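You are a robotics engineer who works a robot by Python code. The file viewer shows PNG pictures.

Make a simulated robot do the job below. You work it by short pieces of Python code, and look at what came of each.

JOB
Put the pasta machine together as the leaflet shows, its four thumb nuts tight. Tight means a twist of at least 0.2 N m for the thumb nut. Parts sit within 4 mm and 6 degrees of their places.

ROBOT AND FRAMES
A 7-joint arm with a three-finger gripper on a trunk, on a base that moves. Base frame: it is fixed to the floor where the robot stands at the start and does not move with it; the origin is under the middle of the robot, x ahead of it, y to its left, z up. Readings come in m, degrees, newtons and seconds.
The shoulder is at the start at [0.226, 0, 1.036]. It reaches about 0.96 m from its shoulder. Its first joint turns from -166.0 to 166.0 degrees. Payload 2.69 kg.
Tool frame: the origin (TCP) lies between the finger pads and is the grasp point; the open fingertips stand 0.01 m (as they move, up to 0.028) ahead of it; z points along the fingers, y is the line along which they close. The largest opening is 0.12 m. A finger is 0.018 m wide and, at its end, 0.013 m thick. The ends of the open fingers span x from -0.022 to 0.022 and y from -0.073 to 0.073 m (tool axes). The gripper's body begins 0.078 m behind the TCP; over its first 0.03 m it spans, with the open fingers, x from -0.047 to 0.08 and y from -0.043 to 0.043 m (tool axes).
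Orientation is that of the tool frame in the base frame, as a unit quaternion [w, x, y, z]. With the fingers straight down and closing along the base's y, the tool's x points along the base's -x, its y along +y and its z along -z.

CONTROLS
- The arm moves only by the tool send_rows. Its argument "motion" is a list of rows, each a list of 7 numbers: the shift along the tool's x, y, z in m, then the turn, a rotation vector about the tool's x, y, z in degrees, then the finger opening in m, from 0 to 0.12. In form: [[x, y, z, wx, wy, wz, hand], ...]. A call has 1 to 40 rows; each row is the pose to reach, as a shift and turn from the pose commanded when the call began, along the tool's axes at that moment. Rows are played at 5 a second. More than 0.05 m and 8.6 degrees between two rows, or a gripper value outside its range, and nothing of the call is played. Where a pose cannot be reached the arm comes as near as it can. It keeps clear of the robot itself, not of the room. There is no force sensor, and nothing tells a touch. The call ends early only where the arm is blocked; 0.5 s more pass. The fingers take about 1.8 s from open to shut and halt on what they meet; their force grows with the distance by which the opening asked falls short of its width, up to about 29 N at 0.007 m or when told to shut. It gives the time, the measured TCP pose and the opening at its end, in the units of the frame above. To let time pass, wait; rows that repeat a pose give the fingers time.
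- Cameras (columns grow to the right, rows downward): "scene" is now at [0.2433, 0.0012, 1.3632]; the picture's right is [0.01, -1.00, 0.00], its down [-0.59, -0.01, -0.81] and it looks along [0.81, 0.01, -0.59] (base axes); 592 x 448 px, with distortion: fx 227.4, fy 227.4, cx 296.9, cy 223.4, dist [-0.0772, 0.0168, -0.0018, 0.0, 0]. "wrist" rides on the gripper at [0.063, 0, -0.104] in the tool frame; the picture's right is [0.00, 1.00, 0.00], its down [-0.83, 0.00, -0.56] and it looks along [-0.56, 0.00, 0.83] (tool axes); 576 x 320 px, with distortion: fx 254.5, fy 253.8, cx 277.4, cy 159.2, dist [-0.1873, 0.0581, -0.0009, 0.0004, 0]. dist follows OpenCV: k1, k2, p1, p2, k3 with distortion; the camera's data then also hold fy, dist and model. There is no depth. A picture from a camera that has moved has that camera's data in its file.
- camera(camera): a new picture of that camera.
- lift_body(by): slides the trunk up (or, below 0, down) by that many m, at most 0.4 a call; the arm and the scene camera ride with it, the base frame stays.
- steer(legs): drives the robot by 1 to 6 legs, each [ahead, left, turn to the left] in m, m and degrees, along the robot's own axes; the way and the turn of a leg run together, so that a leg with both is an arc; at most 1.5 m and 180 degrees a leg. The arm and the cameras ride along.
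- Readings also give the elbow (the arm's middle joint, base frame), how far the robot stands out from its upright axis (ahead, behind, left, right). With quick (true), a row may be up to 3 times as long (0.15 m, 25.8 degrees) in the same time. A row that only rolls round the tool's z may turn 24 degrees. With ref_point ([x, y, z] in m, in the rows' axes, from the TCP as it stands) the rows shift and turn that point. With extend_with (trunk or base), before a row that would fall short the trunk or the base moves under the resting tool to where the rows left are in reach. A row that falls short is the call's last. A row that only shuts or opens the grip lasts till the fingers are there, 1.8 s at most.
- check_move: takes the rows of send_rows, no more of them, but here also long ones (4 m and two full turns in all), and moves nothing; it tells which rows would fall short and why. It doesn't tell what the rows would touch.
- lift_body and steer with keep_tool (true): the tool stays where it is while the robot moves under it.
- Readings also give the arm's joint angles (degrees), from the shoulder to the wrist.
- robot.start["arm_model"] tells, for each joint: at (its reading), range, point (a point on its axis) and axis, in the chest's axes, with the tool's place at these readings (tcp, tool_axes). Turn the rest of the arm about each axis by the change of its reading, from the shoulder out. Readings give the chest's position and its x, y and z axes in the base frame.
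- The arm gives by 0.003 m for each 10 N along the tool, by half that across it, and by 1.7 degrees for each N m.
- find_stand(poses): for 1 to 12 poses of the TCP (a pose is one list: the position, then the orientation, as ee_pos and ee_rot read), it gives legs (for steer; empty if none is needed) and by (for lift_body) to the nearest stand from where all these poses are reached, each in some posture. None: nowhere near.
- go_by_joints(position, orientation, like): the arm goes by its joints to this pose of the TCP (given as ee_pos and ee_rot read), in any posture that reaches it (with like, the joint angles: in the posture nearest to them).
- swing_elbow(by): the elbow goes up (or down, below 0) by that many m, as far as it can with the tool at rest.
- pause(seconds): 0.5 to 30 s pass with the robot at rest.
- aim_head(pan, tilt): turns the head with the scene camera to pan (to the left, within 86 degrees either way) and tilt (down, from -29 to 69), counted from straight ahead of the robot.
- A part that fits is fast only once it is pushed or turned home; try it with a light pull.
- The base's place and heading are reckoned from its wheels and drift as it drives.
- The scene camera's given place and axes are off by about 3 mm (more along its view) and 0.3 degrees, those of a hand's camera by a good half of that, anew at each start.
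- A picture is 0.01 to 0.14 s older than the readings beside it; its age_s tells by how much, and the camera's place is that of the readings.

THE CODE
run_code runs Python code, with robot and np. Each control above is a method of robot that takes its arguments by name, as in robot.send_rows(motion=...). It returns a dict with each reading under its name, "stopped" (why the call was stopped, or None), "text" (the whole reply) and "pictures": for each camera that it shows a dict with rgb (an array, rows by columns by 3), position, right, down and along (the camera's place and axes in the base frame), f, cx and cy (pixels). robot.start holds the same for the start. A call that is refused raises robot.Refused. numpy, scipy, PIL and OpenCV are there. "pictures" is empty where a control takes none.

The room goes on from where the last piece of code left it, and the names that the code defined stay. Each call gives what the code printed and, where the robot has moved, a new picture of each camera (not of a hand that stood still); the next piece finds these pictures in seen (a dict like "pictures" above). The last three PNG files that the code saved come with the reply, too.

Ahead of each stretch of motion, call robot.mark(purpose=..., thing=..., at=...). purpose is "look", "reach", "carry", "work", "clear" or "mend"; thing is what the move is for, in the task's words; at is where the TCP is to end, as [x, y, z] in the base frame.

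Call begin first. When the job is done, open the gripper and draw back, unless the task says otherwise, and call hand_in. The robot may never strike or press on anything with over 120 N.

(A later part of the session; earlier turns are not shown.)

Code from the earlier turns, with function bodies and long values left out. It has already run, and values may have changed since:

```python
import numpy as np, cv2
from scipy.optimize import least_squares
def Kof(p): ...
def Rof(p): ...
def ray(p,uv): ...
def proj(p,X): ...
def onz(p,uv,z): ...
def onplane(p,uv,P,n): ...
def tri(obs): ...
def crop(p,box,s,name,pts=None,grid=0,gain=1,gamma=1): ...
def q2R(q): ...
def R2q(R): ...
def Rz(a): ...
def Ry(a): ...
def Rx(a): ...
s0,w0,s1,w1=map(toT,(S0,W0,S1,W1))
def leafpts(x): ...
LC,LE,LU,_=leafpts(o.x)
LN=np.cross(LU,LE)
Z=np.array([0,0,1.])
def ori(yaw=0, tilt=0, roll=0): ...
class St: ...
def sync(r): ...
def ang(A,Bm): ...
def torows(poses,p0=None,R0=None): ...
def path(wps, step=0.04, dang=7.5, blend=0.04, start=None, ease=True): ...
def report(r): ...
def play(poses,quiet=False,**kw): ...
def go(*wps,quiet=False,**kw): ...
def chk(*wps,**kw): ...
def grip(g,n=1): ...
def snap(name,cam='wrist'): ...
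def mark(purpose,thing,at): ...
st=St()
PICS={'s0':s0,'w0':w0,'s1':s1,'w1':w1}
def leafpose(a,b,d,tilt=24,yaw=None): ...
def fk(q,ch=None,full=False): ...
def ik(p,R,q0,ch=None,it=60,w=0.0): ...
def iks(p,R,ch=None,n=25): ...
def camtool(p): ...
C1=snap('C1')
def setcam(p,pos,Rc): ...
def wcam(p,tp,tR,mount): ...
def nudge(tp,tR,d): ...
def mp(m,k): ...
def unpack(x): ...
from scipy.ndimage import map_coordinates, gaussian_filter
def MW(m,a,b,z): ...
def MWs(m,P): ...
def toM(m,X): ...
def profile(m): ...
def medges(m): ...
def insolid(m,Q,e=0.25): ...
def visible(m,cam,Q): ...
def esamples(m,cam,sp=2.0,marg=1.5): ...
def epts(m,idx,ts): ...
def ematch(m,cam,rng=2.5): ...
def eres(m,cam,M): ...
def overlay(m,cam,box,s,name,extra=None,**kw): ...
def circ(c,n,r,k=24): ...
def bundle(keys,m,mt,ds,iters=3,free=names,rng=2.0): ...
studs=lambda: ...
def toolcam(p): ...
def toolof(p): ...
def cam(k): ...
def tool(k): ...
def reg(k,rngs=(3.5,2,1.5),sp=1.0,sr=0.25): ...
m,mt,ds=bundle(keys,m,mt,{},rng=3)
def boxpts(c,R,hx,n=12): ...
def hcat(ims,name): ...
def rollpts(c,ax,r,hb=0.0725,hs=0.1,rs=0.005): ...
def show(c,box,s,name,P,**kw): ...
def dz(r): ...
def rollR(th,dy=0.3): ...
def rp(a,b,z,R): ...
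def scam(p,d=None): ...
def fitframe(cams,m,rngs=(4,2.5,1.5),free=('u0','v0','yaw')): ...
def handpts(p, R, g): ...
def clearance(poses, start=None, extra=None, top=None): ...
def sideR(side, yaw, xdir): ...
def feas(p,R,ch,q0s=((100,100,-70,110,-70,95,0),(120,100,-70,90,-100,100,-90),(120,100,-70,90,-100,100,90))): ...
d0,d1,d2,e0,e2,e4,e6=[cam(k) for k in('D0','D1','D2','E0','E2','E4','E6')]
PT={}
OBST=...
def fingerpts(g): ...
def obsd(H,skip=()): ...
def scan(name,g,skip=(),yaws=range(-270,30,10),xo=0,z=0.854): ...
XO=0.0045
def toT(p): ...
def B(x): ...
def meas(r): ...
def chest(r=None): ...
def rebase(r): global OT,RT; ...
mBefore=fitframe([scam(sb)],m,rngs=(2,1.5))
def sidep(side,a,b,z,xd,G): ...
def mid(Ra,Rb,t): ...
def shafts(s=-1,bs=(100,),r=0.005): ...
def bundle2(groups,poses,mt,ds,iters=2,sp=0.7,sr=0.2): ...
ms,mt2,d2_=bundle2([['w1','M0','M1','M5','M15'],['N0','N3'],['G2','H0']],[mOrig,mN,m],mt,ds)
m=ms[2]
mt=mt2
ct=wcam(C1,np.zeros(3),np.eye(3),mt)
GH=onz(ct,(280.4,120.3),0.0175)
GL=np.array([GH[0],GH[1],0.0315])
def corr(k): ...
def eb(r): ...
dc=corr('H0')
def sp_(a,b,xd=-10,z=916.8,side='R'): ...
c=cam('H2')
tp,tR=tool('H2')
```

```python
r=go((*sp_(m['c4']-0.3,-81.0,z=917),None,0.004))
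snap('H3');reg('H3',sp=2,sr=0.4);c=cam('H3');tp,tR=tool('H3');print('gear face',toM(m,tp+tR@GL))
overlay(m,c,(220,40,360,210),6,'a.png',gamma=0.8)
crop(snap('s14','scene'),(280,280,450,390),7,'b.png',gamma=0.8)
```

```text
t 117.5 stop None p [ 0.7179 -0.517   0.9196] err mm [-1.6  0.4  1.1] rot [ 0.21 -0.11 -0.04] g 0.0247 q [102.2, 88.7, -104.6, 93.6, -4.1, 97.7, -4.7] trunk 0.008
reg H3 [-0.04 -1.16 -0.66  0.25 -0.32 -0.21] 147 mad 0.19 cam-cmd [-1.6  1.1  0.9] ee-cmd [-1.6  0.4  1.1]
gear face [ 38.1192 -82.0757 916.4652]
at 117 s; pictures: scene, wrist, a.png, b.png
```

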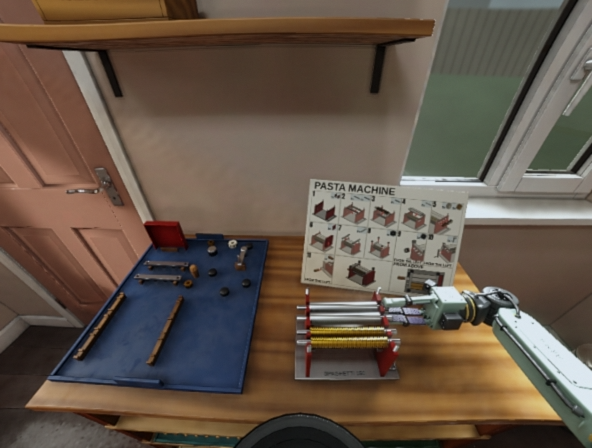

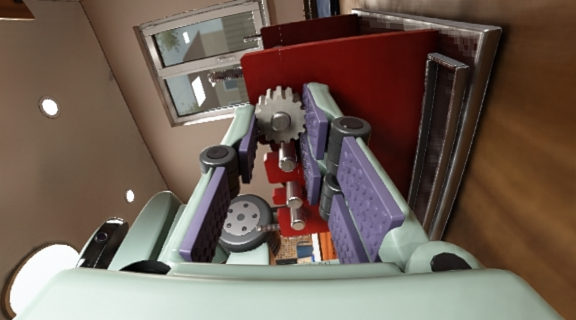

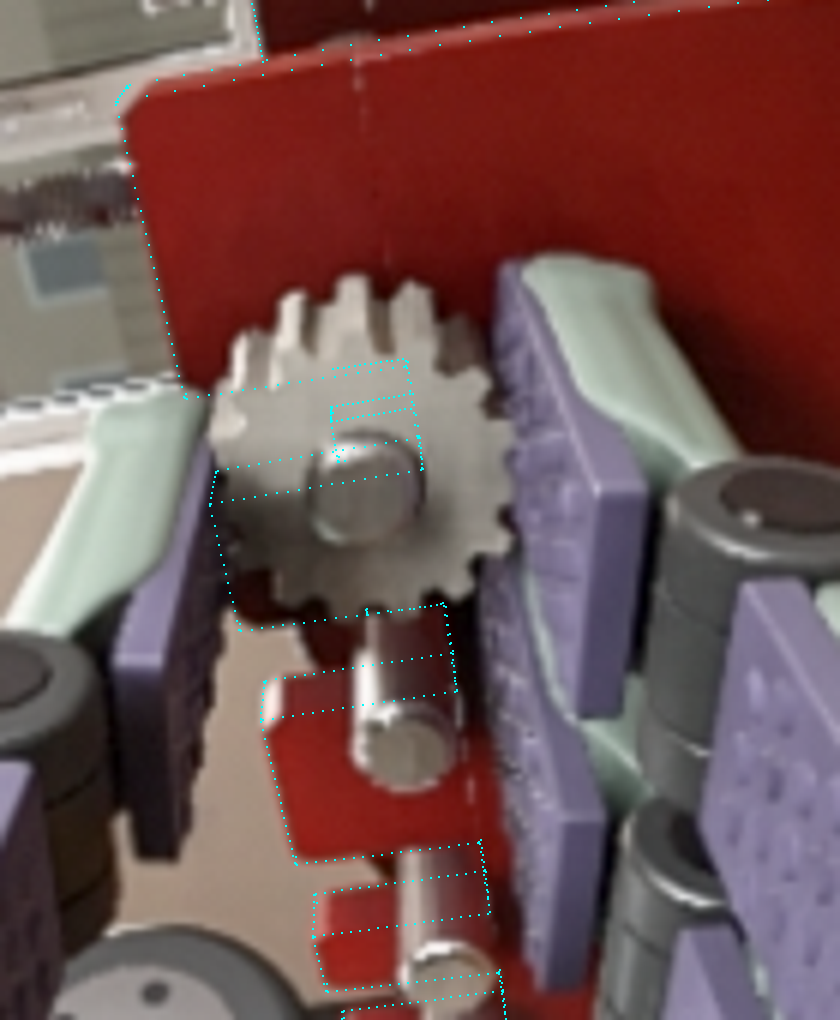

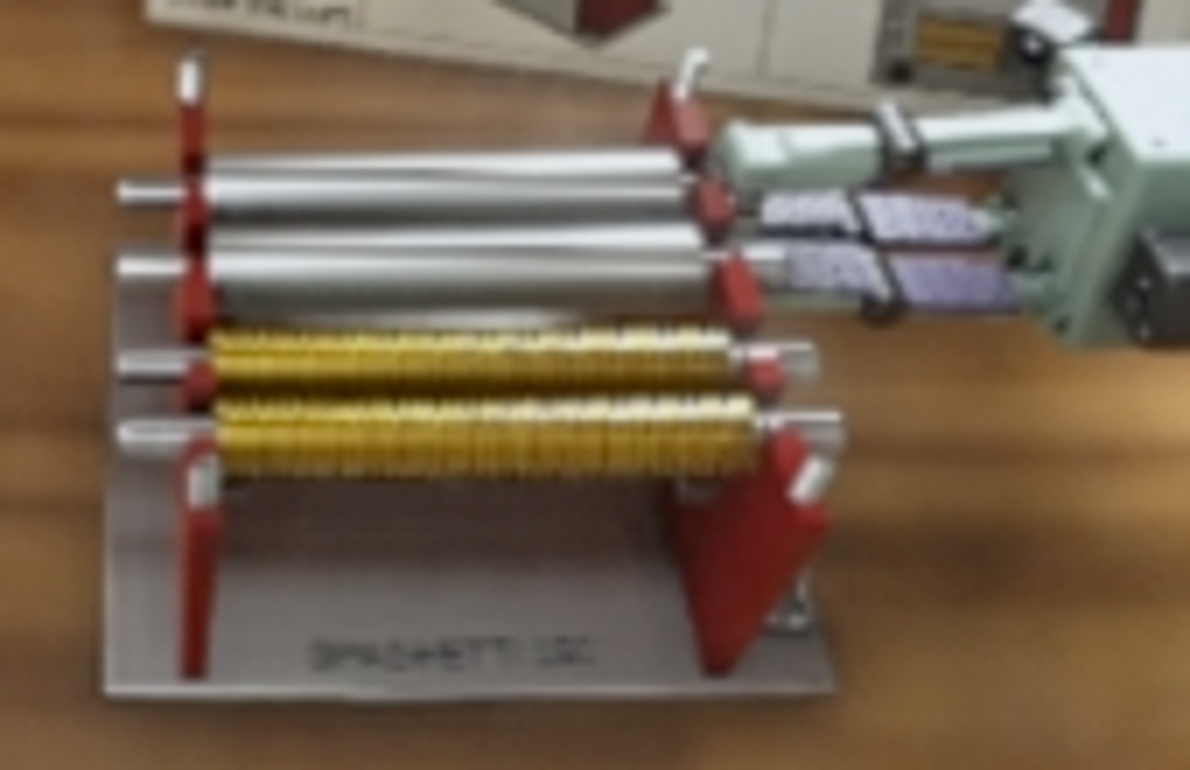

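```python
def shiftenv(old,new):
    global LC,LE,LU,LN
    dR=Rz(new['yaw']-old['yaw']);o_=np.array([old['u0'],old['v0'],0])*1e-3;n_=np.array([new['u0'],new['v0'],0])*1e-3
    f=lambda X:dR@(np.array(X)-o_)+n_
    for k in PT: PT[k]=f(PT[k])
    LC=f(LC);LE=dR@LE;LU=dR@LU;LN=dR@LN
    ENV[0]=dR@ENV[0];ENV[1]=f(ENV[1])
ENV=[np.eye(3),np.zeros(3)]
PT0=dict(PT)
shiftenv(mBefore,{'u0':686.3,'v0':-404.0,'yaw':-0.23})
def toOld(H): return (H-ENV[1])@ENV[0]
def leafclear(poses):
    best=1
    for p_,R_,g_ in poses:
        H=np.vstack([handpts(p_,R_,g_),p_+R_@[0.09,0,-0.104]]);rad=np.zeros(len(H))
        H=np.vstack([H,[p_-R_[:,2]*d for d in(0.15,0.2,0.235)]]);rad=np.r_[rad,0.05,0.055,0.065]
        D=H-LC;a=D@LE;b=D@LU;n=D@LN
        d=np.sqrt(np.maximum(np.maximum(-a,a-0.42),0)**2+np.maximum(b-0.305,0)**2+n**2)-rad
        best=min(best,d.min())
    print('leaflet clearance %.0f mm'%(best*1e3));return best*1e3
def trayclear(poses,skip=()):
    best=(1,None)
    for p_,R_,g_ in poses:
        d=obsd(toOld(np.vstack([p_+fingerpts(g_)@R_.T,handpts(p_,R_,g_)[-42:]])),skip)
        if d[0]<best[0]: best=d
    print('tray clearance %.1f mm %s'%(best[0]*1e3,best[1]));return best[0]*1e3
def reach(ps):
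    if len(ps)>40: ps=[ps[i] for i in np.linspace(0,len(ps)-1,40).round().astype(int)]
    t=robot.check_move(motion=torows(ps))['text'];print(len(ps),t);return 'short' not in t
del OBST['wg1']
mark('clear','white gear',st.p+[0,-0.05,0])
go((st.p,None,0.036),ease=False,quiet=True)
RG=ori(-190);pg=np.r_[PT['wg2'][:2],0.856]-RG@[XO,0,0]
mark('reach','white gear',pg)
Rh=st.R
ps=path([(st.p+[0,-0.04,0],None,None,0.02),(st.p+[0.005,-0.03,0.11],mid(Rh,RG,0.35),None),((0.79,-0.33,1.05),mid(Rh,RG,0.8),None),(pg+[-0.03,-0.02,0.11],RG,None),(pg+[-0.003,0,0.045],RG,None,0.03)],blend=0.04)
if min(clearance(ps[2:]),leafclear(ps),trayclear(ps))>15 and reach(ps):
    play(ps);snap('G3')
    show(cam('G3'),(180,20,380,200),6,'a.png',np.vstack([circ(PT['wg2'],Z,r,40) for r in(0.0052,0.0142)]),grid=10)
```

```text
clearance to plates/studs 1.7 mm at row 0
leaflet clearance 38 mm
tray clearance 21.4 mm gripB
at 119 s; pictures: scene, wrist
```

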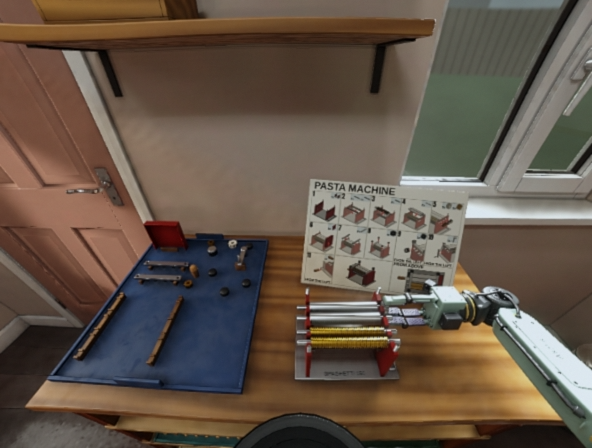

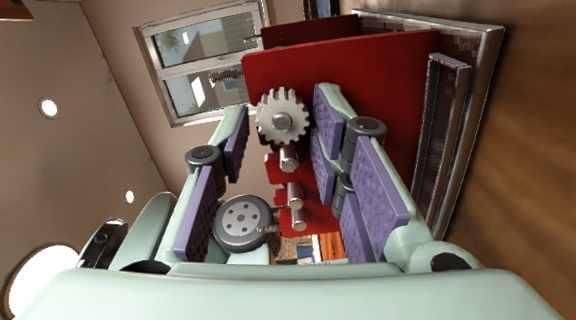

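```python
for p_,R_,g_ in ps[:7]: print(toM(m,p_+R_@[0,0.018,0.028]).round())
if clearance(ps[2:],start=ps[1])>15 and reach(ps):
    play(ps);snap('G3')
    show(cam('G3'),(180,20,380,200),6,'a.png',np.vstack([circ(PT['wg2'],Z,r,40) for r in(0.0052,0.0142)]),grid=10)
```

```text
[ 30. -96. 901.]
[  30. -116.  903.]
[  31. -124.  918.]
[  32. -125.  941.]
[  33. -126.  965.]
[  36. -123.  984.]
[  42. -106.  999.]
clearance to plates/studs 33.3 mm at row 0
23 every row is in reach
t 123.9 stop None p [ 1.0167 -0.0745  0.9029] err mm [-1.6  2.1  1.9] rot [0.   0.   0.14] g 0.0355 q [10.7, 103.6, -93.5, 63.3, -76.3, 93.0, 62.4] trunk 0.008
at 124 s; pictures: scene, wrist, a.png
```

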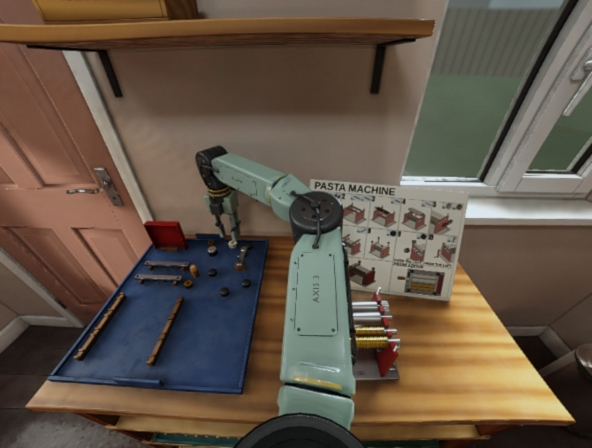

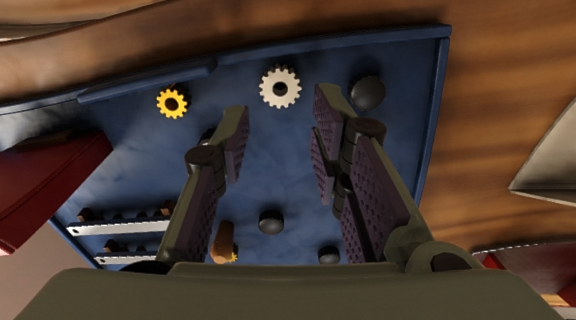

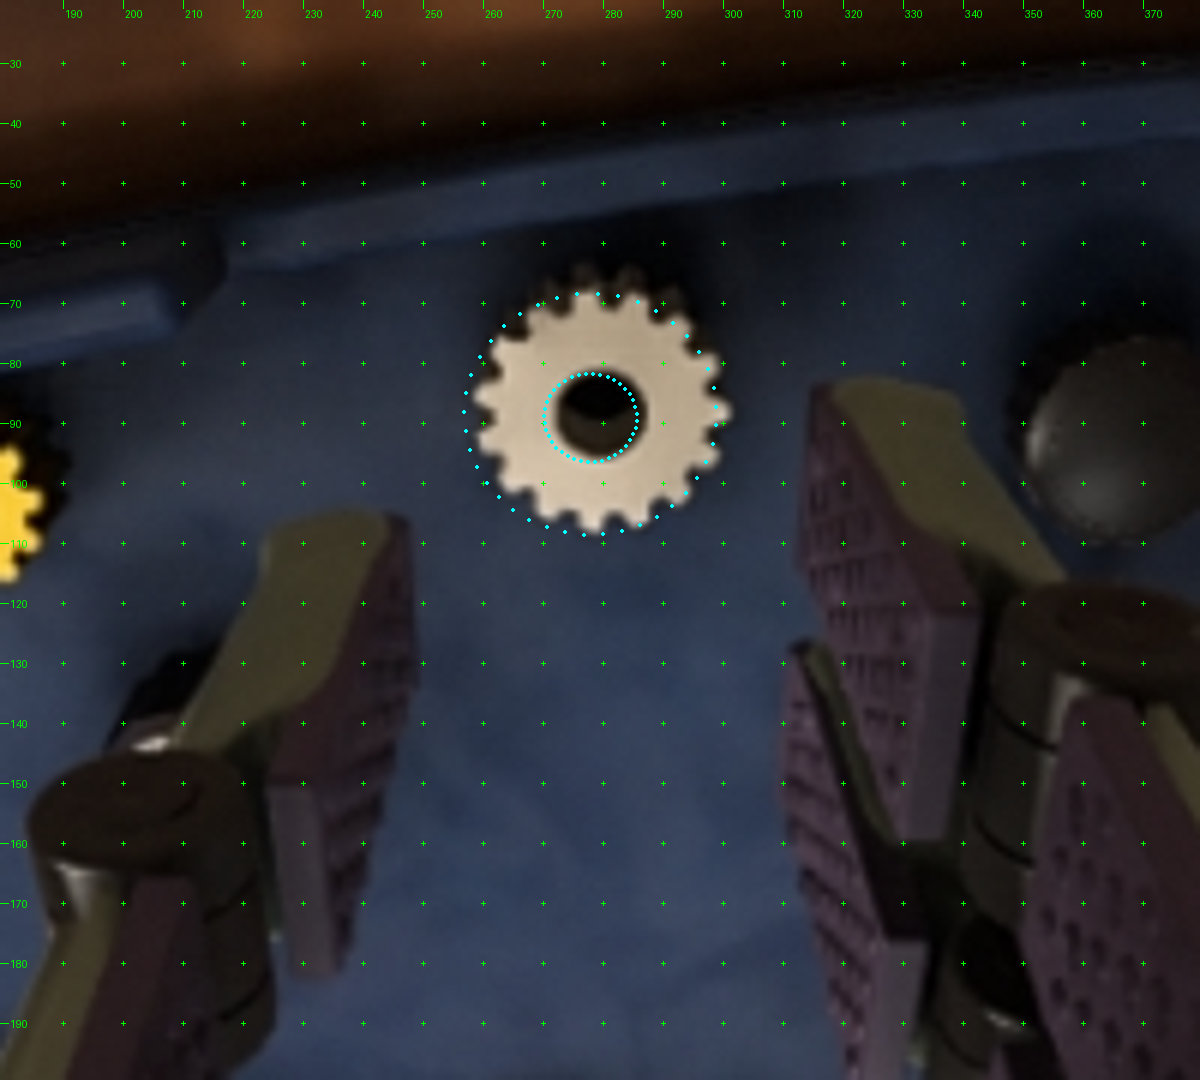

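```python
print('bracket',tri([(s0,(120.5,96.5)),(s1,(160,96.5))]),tri([(s0,(322.5,84)),(s1,(406,96))]))
print('table back edge',onz(d0,(230,210),0.82),onz(d0,(300,210.5),0.82))
print('hand far point (old frame)',toOld(st.p+st.R@[0.085,0,-0.104]))
g=cam('G3');X=onz(g,(279.9,88.5),0.8385);print(X,X-PT['wg2'],'rim',toOld(onz(g,(280,54.5),0.8342)),toOld(X))
crop(g,(0,0,576,160),2.5,'a.png',gamma=0.55,grid=40)
```

```text
bracket (array([1.2101, 0.1274, 1.2822]), array([0.0698, 0.072 ])) (array([ 1.221 , -0.6346,  1.2821]), array([0.3974, 0.5474]))
table back edge [ 1.1238 -0.335   0.82  ] [ 1.1243 -0.2539  0.82  ]
hand far point (old frame) [ 1.1334 -0.1916  1.005 ]
[ 1.0259 -0.0787  0.8385] [ 0.0001 -0.0014 -0.0004] rim [ 1.0789 -0.1829  0.8342] [ 1.0572 -0.1792  0.8385]
at 124 s; pictures: a.png
```

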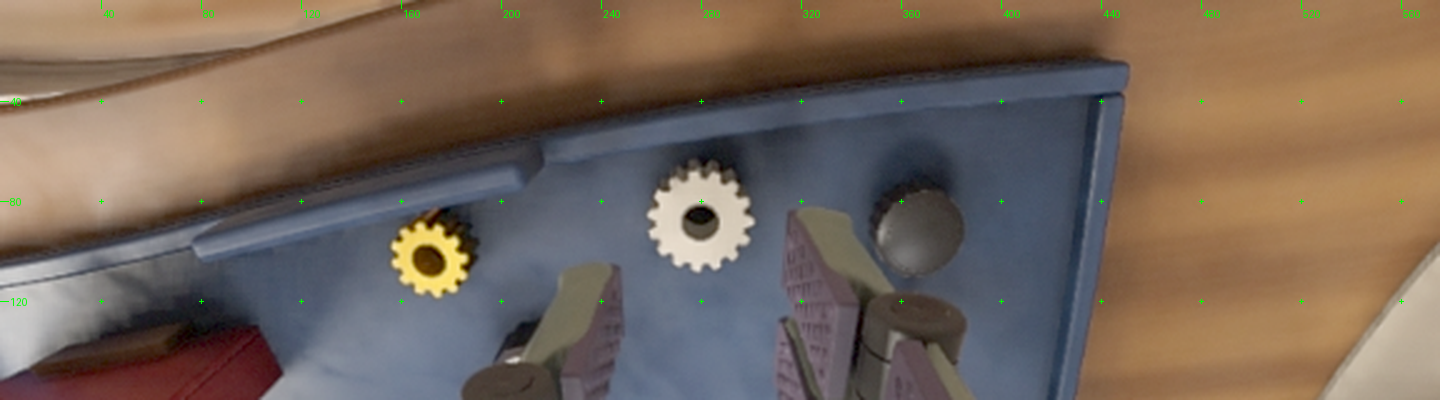

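```python
pg=np.r_[X[:2],0.856]-RG@[XO,0,0]
ps=path([(pg+[0,0,0.02],RG,0.036,0.02),(pg,RG,0.036,0.015)]);trayclear(ps,('wg2',));play(ps,quiet=True);grip(0.0);snap('G4')
def gearfit(k,z=0.0175,guess=(280.4,120.3),r=0.00525):
    # bore outline on the gear's near face, in the tool frame
    I=gaussian_filter(PICS[k]['rgb'].astype(float).mean(2),0.5);c=onz(ct,guess,z)
    for it in range(4):
        t=np.linspace(0,2*np.pi,48,endpoint=False);rs=np.linspace(-0.0014,0.0014,29)
        P=c+np.stack([np.outer(np.cos(t),r+rs),np.outer(np.sin(t),r+rs),np.zeros((48,29))],-1)
        uv=proj(ct,P.reshape(-1,3));v=map_coordinates(I,[uv[:,1],uv[:,0]],order=1).reshape(48,29)
        g=v[:,4:]-v[:,:-4];kk=g.argmax(1);w=np.clip(g.max(1),0,25);d=rs[2:-2][kk]
        A=np.c_[np.cos(t),np.sin(t),np.ones(48)]
        o=least_squares(lambda x:(A@x-d*1e3)*w/25,np.zeros(3),loss='soft_l1',f_scale=0.15)
        c=c+np.r_[o.x[:2],0]*1e-3
    print('bore',(c*1e3).round(2),'r',round(r*1e3+o.x[2],2));return c
gearfit('G1');GH=gearfit('G4')
def carry_gear(a,thing):
    global GL
    GL=np.array([GH[0],GH[1],0.031]);p,R=sidep('R',a,-118,916.8,-10,GL);R0=st.R
    mark('carry',thing,sidep('R',a,-82,916.8,-10,GL)[0])
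    wps=[(st.p+[0,0,0.075],None,None),((0.80,-0.30,1.04),mid(R0,R,0.22),None),(MW(m,a-5,-135,1025),mid(R0,R,0.6),None),(p+[0,-0.022,0.03],mid(R0,R,0.95),None),(p,R,None,0.02)]
    ps=path(wps,blend=0.05);G=[GL+[x,y,0] for x in(-.014,.014) for y in(-.014,.014)]
    if min(clearance(ps,extra=G),leafclear(ps))>20 and reach(ps): play(ps);return True
im=show(ct if False else setcam(PICS['G4'],ct['position'],Rof(ct)),(230,70,330,160),8,'b.png',circ(GH,Z,0.00525,40),gamma=0.7)
if carry_gear(m['c3'],'white gear'):
    snap('H4');reg('H4',sp=2,sr=0.4);c=cam('H4');gearfit('H4')
    overlay(m,c,(220,30,360,210),6,'a.png',shafts(),gamma=0.8)
```

```text
tray clearance 7.6 mm rimB
t 126.0 stop None p [ 1.0211 -0.0759  0.8584] err mm [-0.4  2.   2.4] rot [ 0.11 -0.03  0.14] g 0.0251 q [11.1, 100.3, -95.5, 64.4, -78.3, 89.4, 62.7] trunk 0.008
bore [ 5.05  0.76 17.5 ] r 5.31
bore [ 3.78  0.88 17.5 ] r 5.21
clearance to plates/studs 35.2 mm at row 23
leaflet clearance 57 mm
24 every row is in reach
t 131.3 stop None p [ 0.6936 -0.5534  0.9206] err mm [-1.1  0.5  2.3] rot [-0.2   0.23  0.07] g 0.0244 q [104.6, 61.9, -76.6, 89.4, -24.6, 110.9, 22.4] trunk 0.008
reg H4 [ 0.05 -0.36 -1.08 -0.01  0.03 -0.  ] 61 mad 0.16 cam-cmd [-1.   0.4 -0.6] ee-cmd [-1.1  0.5  2.3]
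bore [ 4.16  0.37 17.5 ] r 4.67
at 131 s; pictures: scene, wrist, b.png, a.png
```

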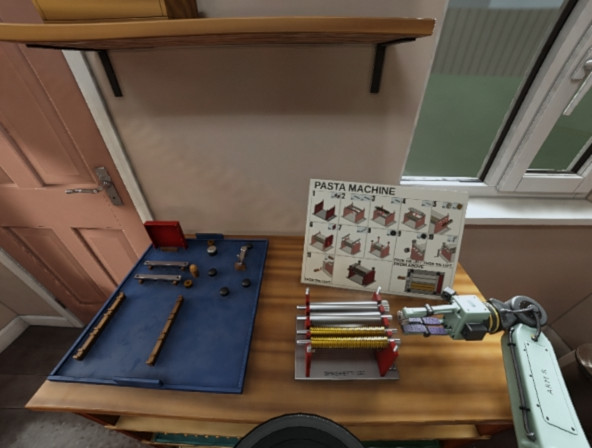

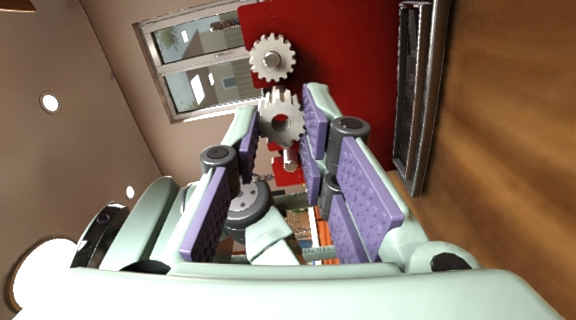

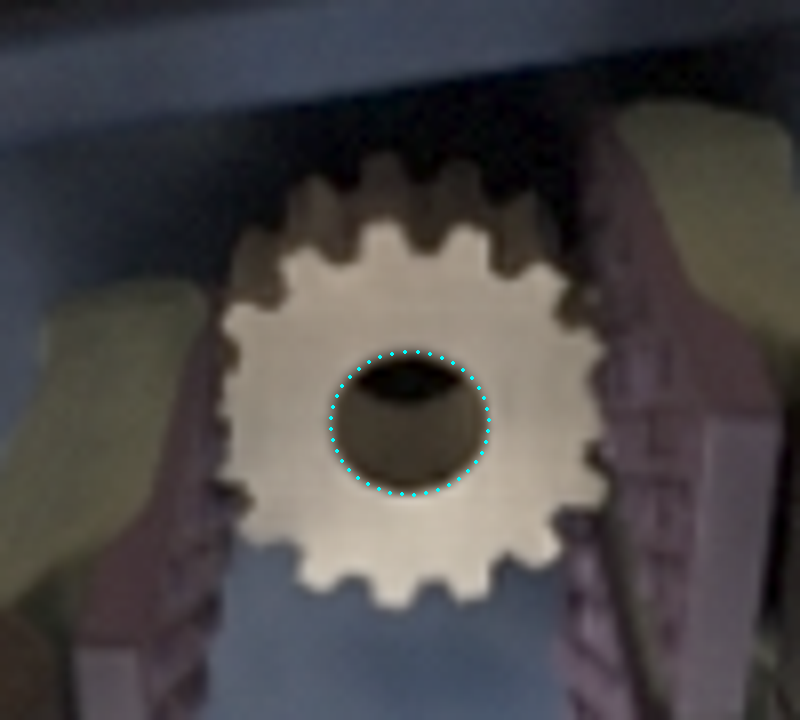

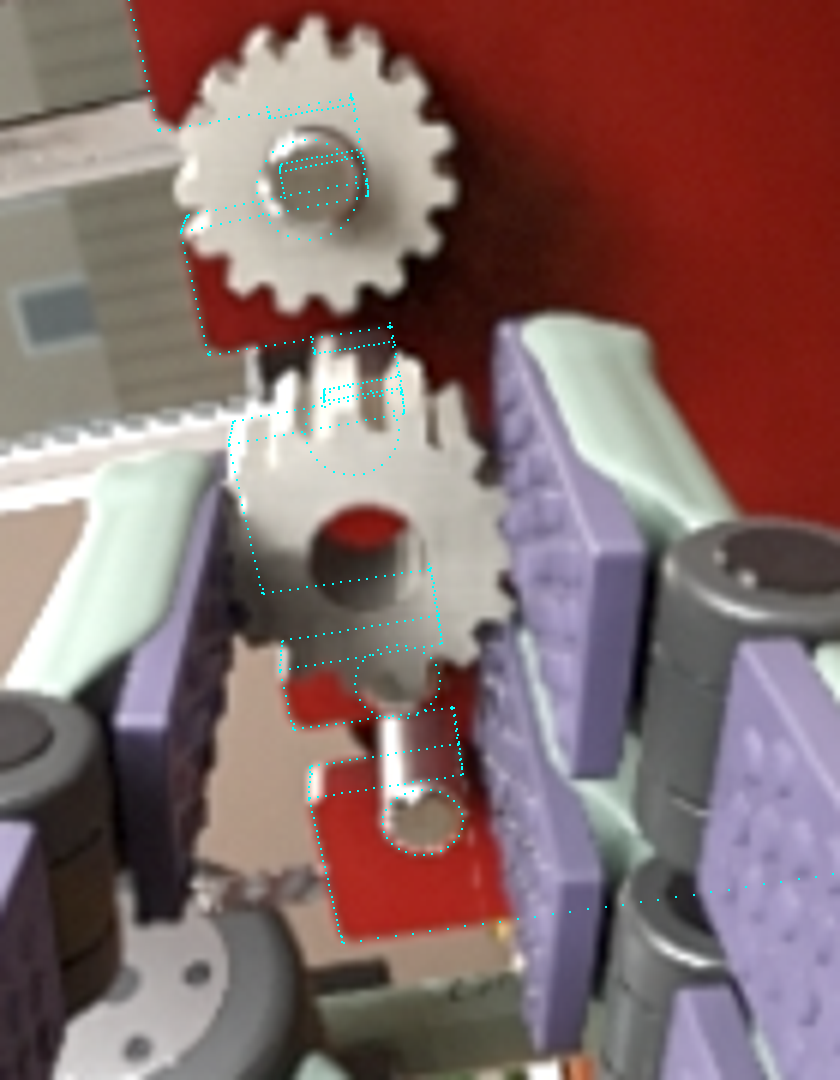

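```python
def armclear(q=None):
    p_,R_,pts,axs=fk(st.r['joint angles'] if q is None else q,None,True)
    L=np.vstack([pts[3]+(pts[5]-pts[3])*t for t in np.linspace(0,1,21)]+[pts[1]+(pts[3]-pts[1])*t for t in np.linspace(0,1,21)])
    Lo=toOld(L);d=np.hypot(np.maximum(0.571-Lo[:,0],0),Lo[:,2]-0.82)
    print('elbow',pts[3].round(3),'arm axis to table %.0f mm'%(d.min()*1e3));return d.min()
armclear();print(st.r['elbow'])
crop(snap('s14','scene'),(380,270,592,448),5,'b.png',gamma=0.8)
```

```text
elbow [ 0.374 -0.629  0.866] arm axis to table 73 mm
[0.6689, -0.511, 0.8629]
at 131 s; pictures: b.png
```

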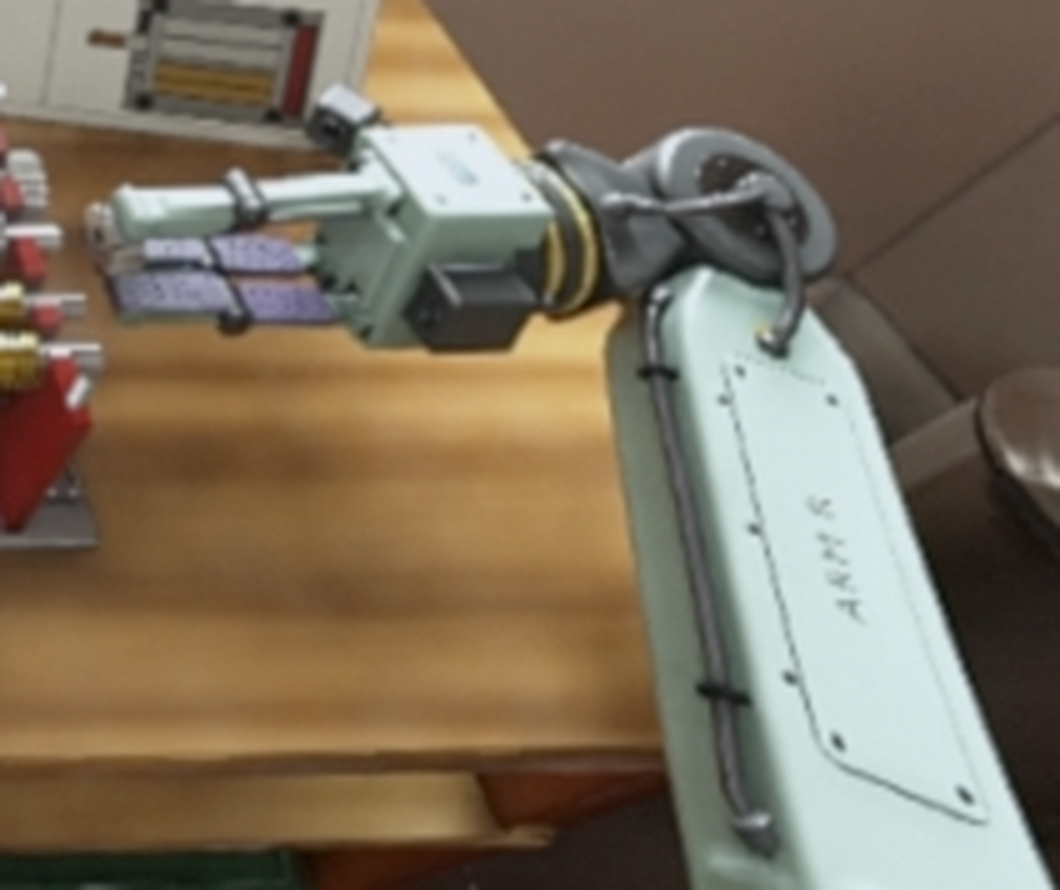

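```python
r=robot.swing_elbow(by=0.13);st.r=r;report(r);armclear()
snap('H5');reg('H5',sp=2,sr=0.4);c=cam('H5')
GL=np.array([0.00355,0.00085,0.0315]);dc=corr('H5')
overlay(m,c,(220,30,360,210),6,'a.png',shafts(),gamma=0.8)
def where(k):
    snap(k);reg(k,sp=2,sr=0.4);tp,tR=tool(k);X=toM(m,tp+tR@GL);print('face',X.round(2));return X
if np.abs(dc).max()<0.0025:
    mark('work','white gear',sp_(m['c3'],-82)[0])
    r=go((*sp_(m['c3'],-106),None,0.012),(*sp_(m['c3'],-93),None,0.004))
    X=where('H6');overlay(m,cam('H6'),(220,30,360,210),6,'b.png',gamma=0.8)
```

```text
t 132.7 stop None p [ 0.6959 -0.5521  0.9211] err mm [1.2 1.7 2.8] rot [-0.28  0.25  0.09] g 0.0244 q [105.0, 86.0, -101.3, 89.5, -7.2, 104.1, -1.6] trunk 0.008
elbow [ 0.361 -0.665  0.995] arm axis to table 102 mm
reg H5 [ 0.62 -0.21 -0.51 -0.07 -0.05 -0.05] 62 mad 0.12 cam-cmd [0.8 1.1 0.5] ee-cmd [1.2 1.7 2.8]
t 134.1 stop None p [ 0.6943 -0.528   0.9204] err mm [-0.1  1.2  1.6] rot [0.18 0.07 0.13] g 0.0244 q [106.2, 85.7, -102.0, 94.5, -7.2, 100.3, -1.6] trunk 0.008
reg H6 [ 0.44  0.26 -0.6   0.05 -0.01 -0.15] 75 mad 0.23 cam-cmd [-0.5  1.5  0.4] ee-cmd [-0.1  1.2  1.6]
face [ 11.86 -92.54 916.74]
at 134 s; pictures: scene, wrist, a.png, b.png
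```

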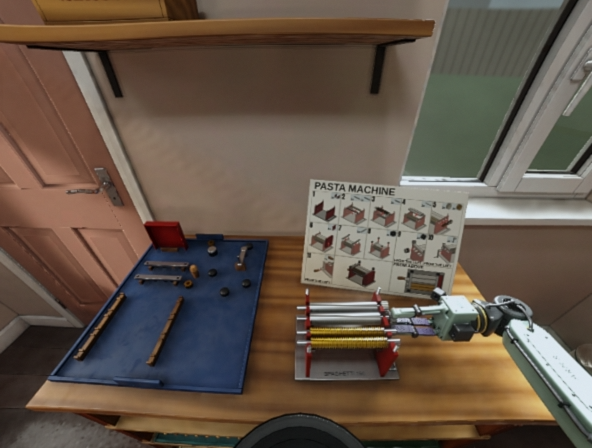

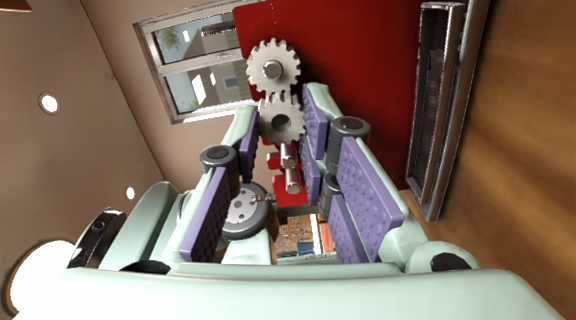

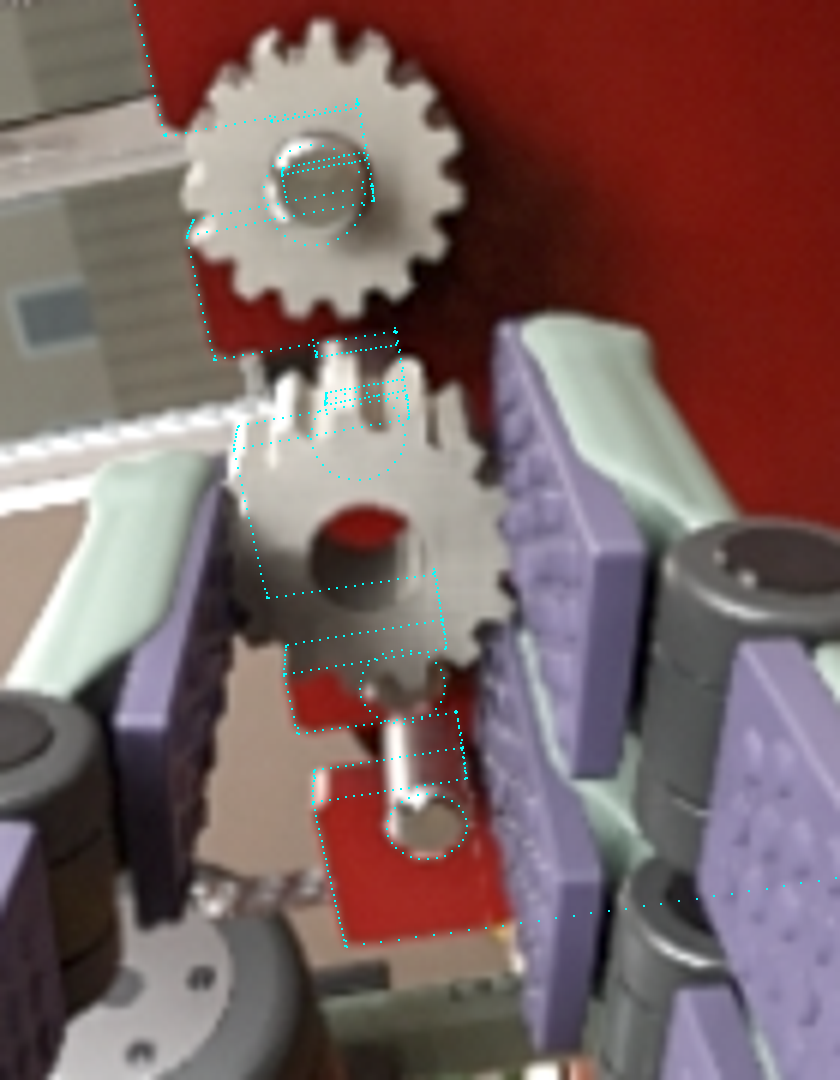

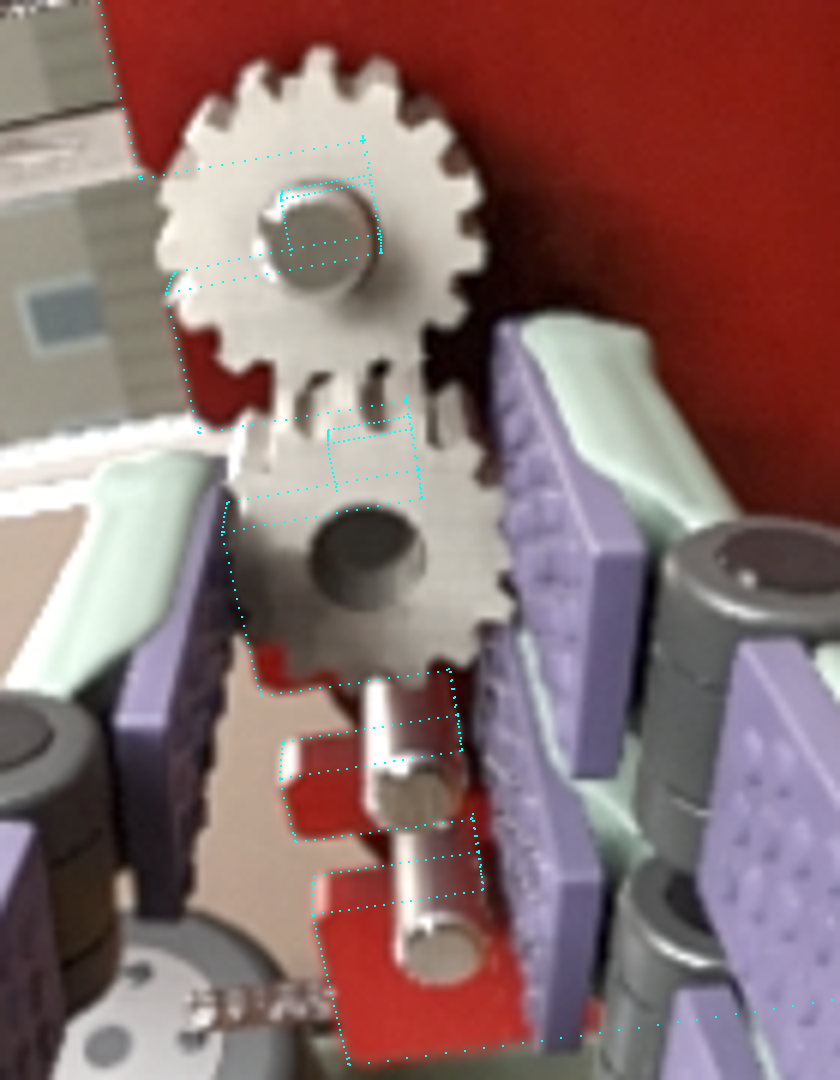

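```python
r=go((*sp_(m['c3'],-82.3),None,0.005))
X=where('H7');overlay(m,cam('H7'),(220,30,360,210),6,'b.png',gamma=0.8)
del OBST['wg2']
def leave_side(pg,RG,thing,nxt,g=0.036,gp=0.032):
    mark('clear',thing,st.p+[0,-0.05,0])
    go((st.p,None,g),ease=False,quiet=True)
    mark('reach',nxt,pg);Rh=st.R
    ps=path([(st.p+[0,-0.04,0],None,None,0.02),(st.p+[0.005,-0.03,0.11],mid(Rh,RG,0.3),None),((0.5*(0.70+pg[0])-0.06,-0.33,1.05),mid(Rh,RG,0.75),gp),(pg+[-0.025,-0.02,0.12],RG,None),(pg+[-0.003,0,0.055],RG,None,0.03)],blend=0.04)
    if min(clearance(ps[2:],start=ps[1]),leafclear(ps))>15 and trayclear(ps)>8 and reach(ps): play(ps);return True
if X[1]>-84:
    RG=ori(-190);pg=np.r_[PT['bg2'][:2],0.856]-RG@[XO,0,0]
    if leave_side(pg,RG,'white gear','bronze gear',g=0.034,gp=0.03):
        snap('G5');show(cam('G5'),(180,20,380,200),6,'a.png',np.vstack([circ(PT['bg2'],Z,r,40) for r in(0.0052,0.0114)]),grid=10,gamma=0.7)
```

```text
t 135.1 stop None p [ 0.6948 -0.5185  0.9205] err mm [ 0.4 -0.1  1.7] rot [0.18 0.07 0.13] g 0.0244 q [106.7, 85.6, -102.0, 96.4, -7.4, 98.8, -1.4] trunk 0.008
reg H7 [ 0.28 -0.91 -0.38 -0.01 -0.07 -0.03] 68 mad 0.19 cam-cmd [-1.   1.1 -0.1] ee-cmd [ 0.4 -0.1  1.7]
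face [ 11.64 -83.   916.92]
clearance to plates/studs 33.4 mm at row 0
leaflet clearance 59 mm
tray clearance 23.8 mm gripB
25 every row is in reach
t 141.4 stop None p [1.0209 0.0033 0.913 ] err mm [-1.7  2.3  2. ] rot [0.25 0.04 0.03] g 0.0307 q [-3.3, 103.6, -95.6, 47.5, -76.1, 95.0, 60.9] trunk 0.008
at 141 s; pictures: scene, wrist, b.png, a.png
```

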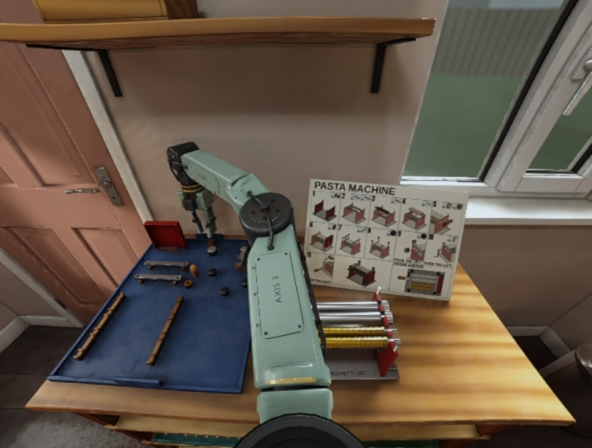

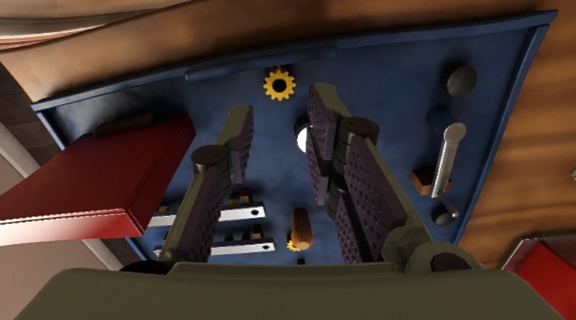

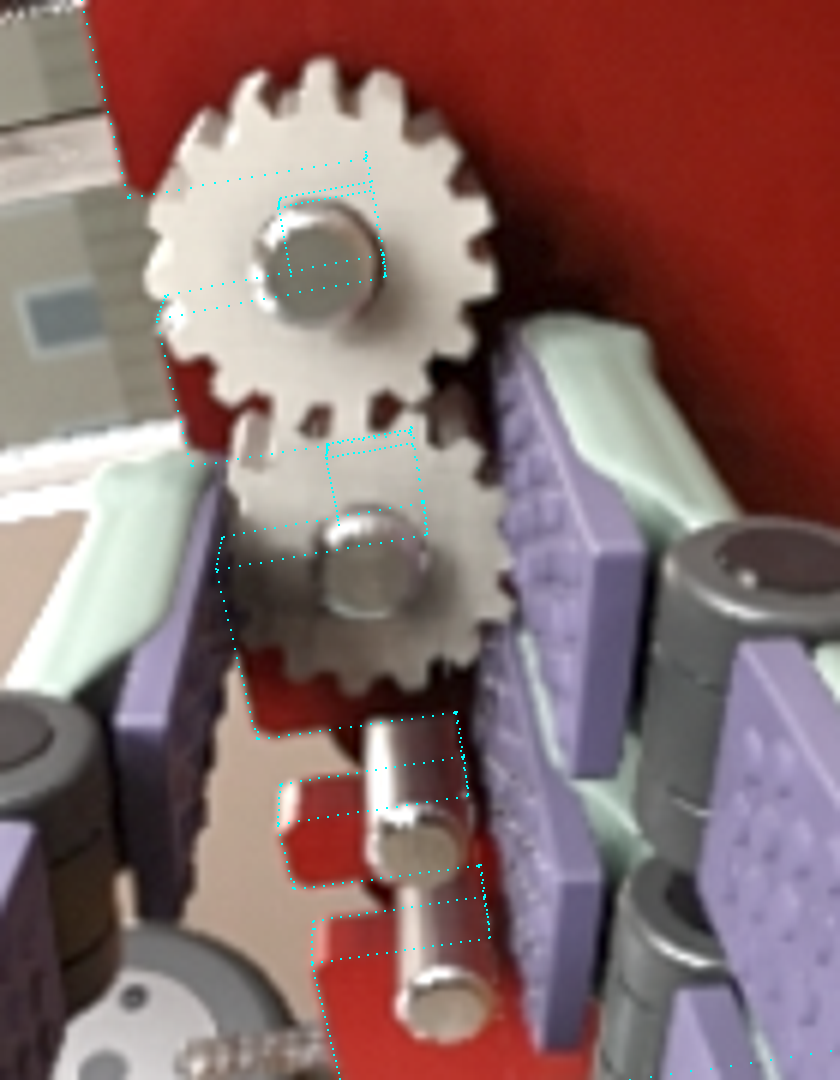

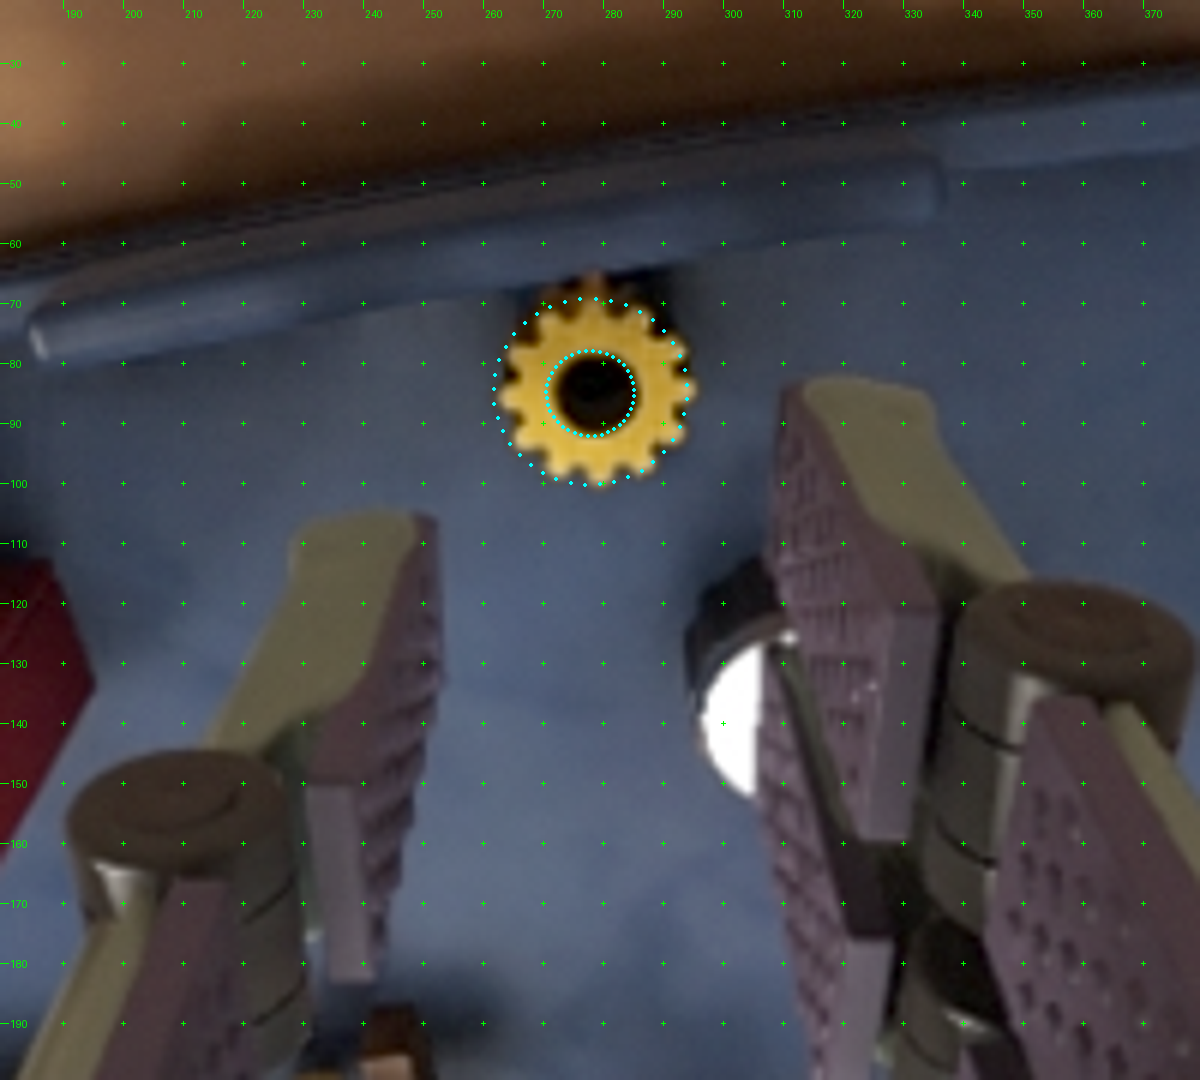

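```python
g=cam('G5');X=onz(g,(279.0,85.1),0.8385);print(X-PT['bg2'],'grip inner',toOld(onz(g,(280,64.7),0.858)),toOld(onz(g,(280,64.7),0.855)),toOld(X))
print('knob left edge',toOld(onz(g,(296.2,139),0.847)),toOld(onz(g,(293.8,130),0.835)))
show(g,(270,90,350,170),10,'a.png',np.vstack([circ(np.r_[PT['knob'][:2],z],Z,r,40) for r,z in((0.0125,0.847),(0.0145,0.843),(0.0145,0.824))]),gamma=0.6)
F=fingerpts(0.027)
for xo in(0.002,0.003,0.004,0.005):
    s=''
    for y in(-184,-187,-190,-193,-196):
        R=ori(y);p=np.r_[X[:2],0.856]-R@[xo,0,0];H=toOld(p+F@R.T)
        s+=' | %d knob %.1f rim %.1f'%(y,obsd(H,[k for k in OBST if k!='knob'])[0]*1e3,obsd(H,[k for k in OBST if k not in('rimB','gripB')])[0]*1e3)
    print(xo,s)
```

```text
[-0.0005 -0.0007 -0.0013] grip inner [ 1.0794 -0.1046  0.858 ] [ 1.0787 -0.1045  0.855 ] [ 1.0606 -0.1009  0.8385]
knob left edge [ 1.0196 -0.1073  0.847 ] [ 1.0213 -0.1064  0.835 ]
0.002  | -184 knob 4.0 rim -0.7 | -187 knob 2.8 rim 0.1 | -190 knob 1.5 rim 1.0 | -193 knob 0.1 rim 1.9 | -196 knob -1.0 rim 2.8
0.003  | -184 knob 3.0 rim 0.3 | -187 knob 1.8 rim 1.1 | -190 knob 0.5 rim 1.9 | -193 knob -0.8 rim 2.8 | -196 knob -1.9 rim 3.7
0.004  | -184 knob 2.0 rim 1.3 | -187 knob 0.8 rim 2.1 | -190 knob -0.5 rim 2.9 | -193 knob -1.8 rim 3.8 | -196 knob -2.9 rim 4.6
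0.005  | -184 knob 1.0 rim 2.3 | -187 knob -0.2 rim 3.1 | -190 knob -1.5 rim 3.9 | -193 knob -2.8 rim 4.8 | -196 knob -3.9 rim 5.5
at 141 s; pictures: a.png
```

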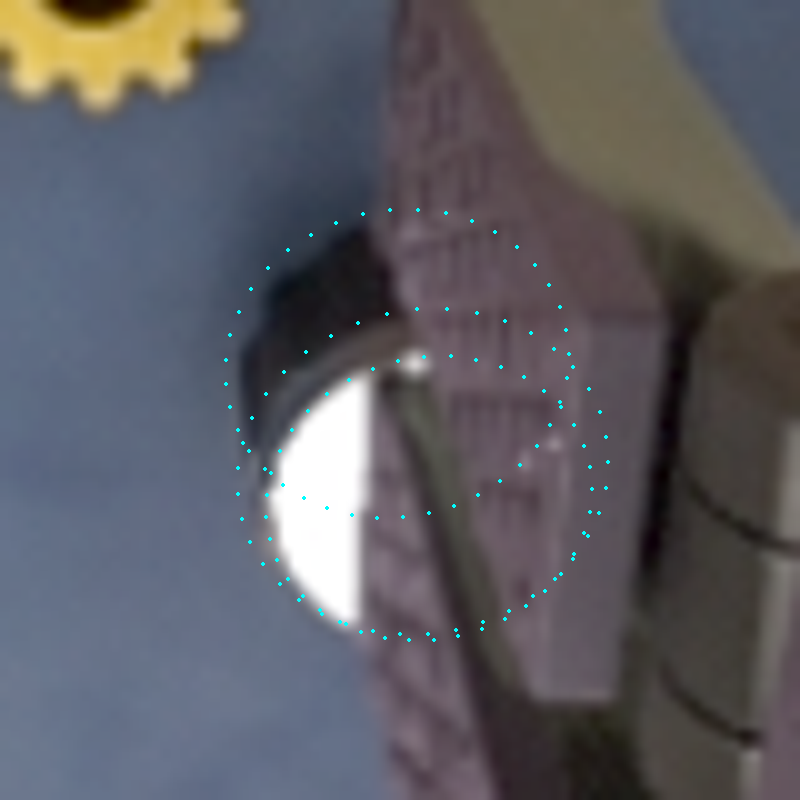

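```python
OBST['knob']=('c',(1.0168,-0.1195),0.0134,0.824,0.848)
RG=ori(-185);pg=np.r_[X[:2],0.856]-RG@[0.0045,0,0]
ps=path([(pg+[0,0,0.035],RG,0.027,0.015),(pg,RG,0.027,0.012)],blend=0.005);trayclear(ps,('bg2',));r=play(ps)
if dz(r)<4:
    grip(0.0);snap('G6');GH=gearfit('G6')
    show(setcam(PICS['G6'],ct['position'],Rof(ct)),(220,60,340,200),6,'b.png',circ(GH,Z,0.00525,40),gamma=0.7)
```

```text
tray clearance 2.1 mm gripB
t 142.9 stop None p [1.0236 0.0015 0.8581] err mm [-1.4  1.6  2.1] rot [ 0.25  0.05 -0.11] g 0.0273 q [-2.1, 99.5, -97.1, 50.1, -78.0, 90.7, 57.0] trunk 0.008
t 143.7 stop None p [1.0236 0.0015 0.8582] err mm [-1.4  1.6  2.2] rot [ 0.25  0.05 -0.11] g 0.0192 q [-2.1, 99.5, -97.1, 50.1, -78.0, 90.7, 57.0] trunk 0.008
bore [ 4.08  0.83 17.5 ] r 5.16
at 144 s; pictures: scene, wrist, b.png
```

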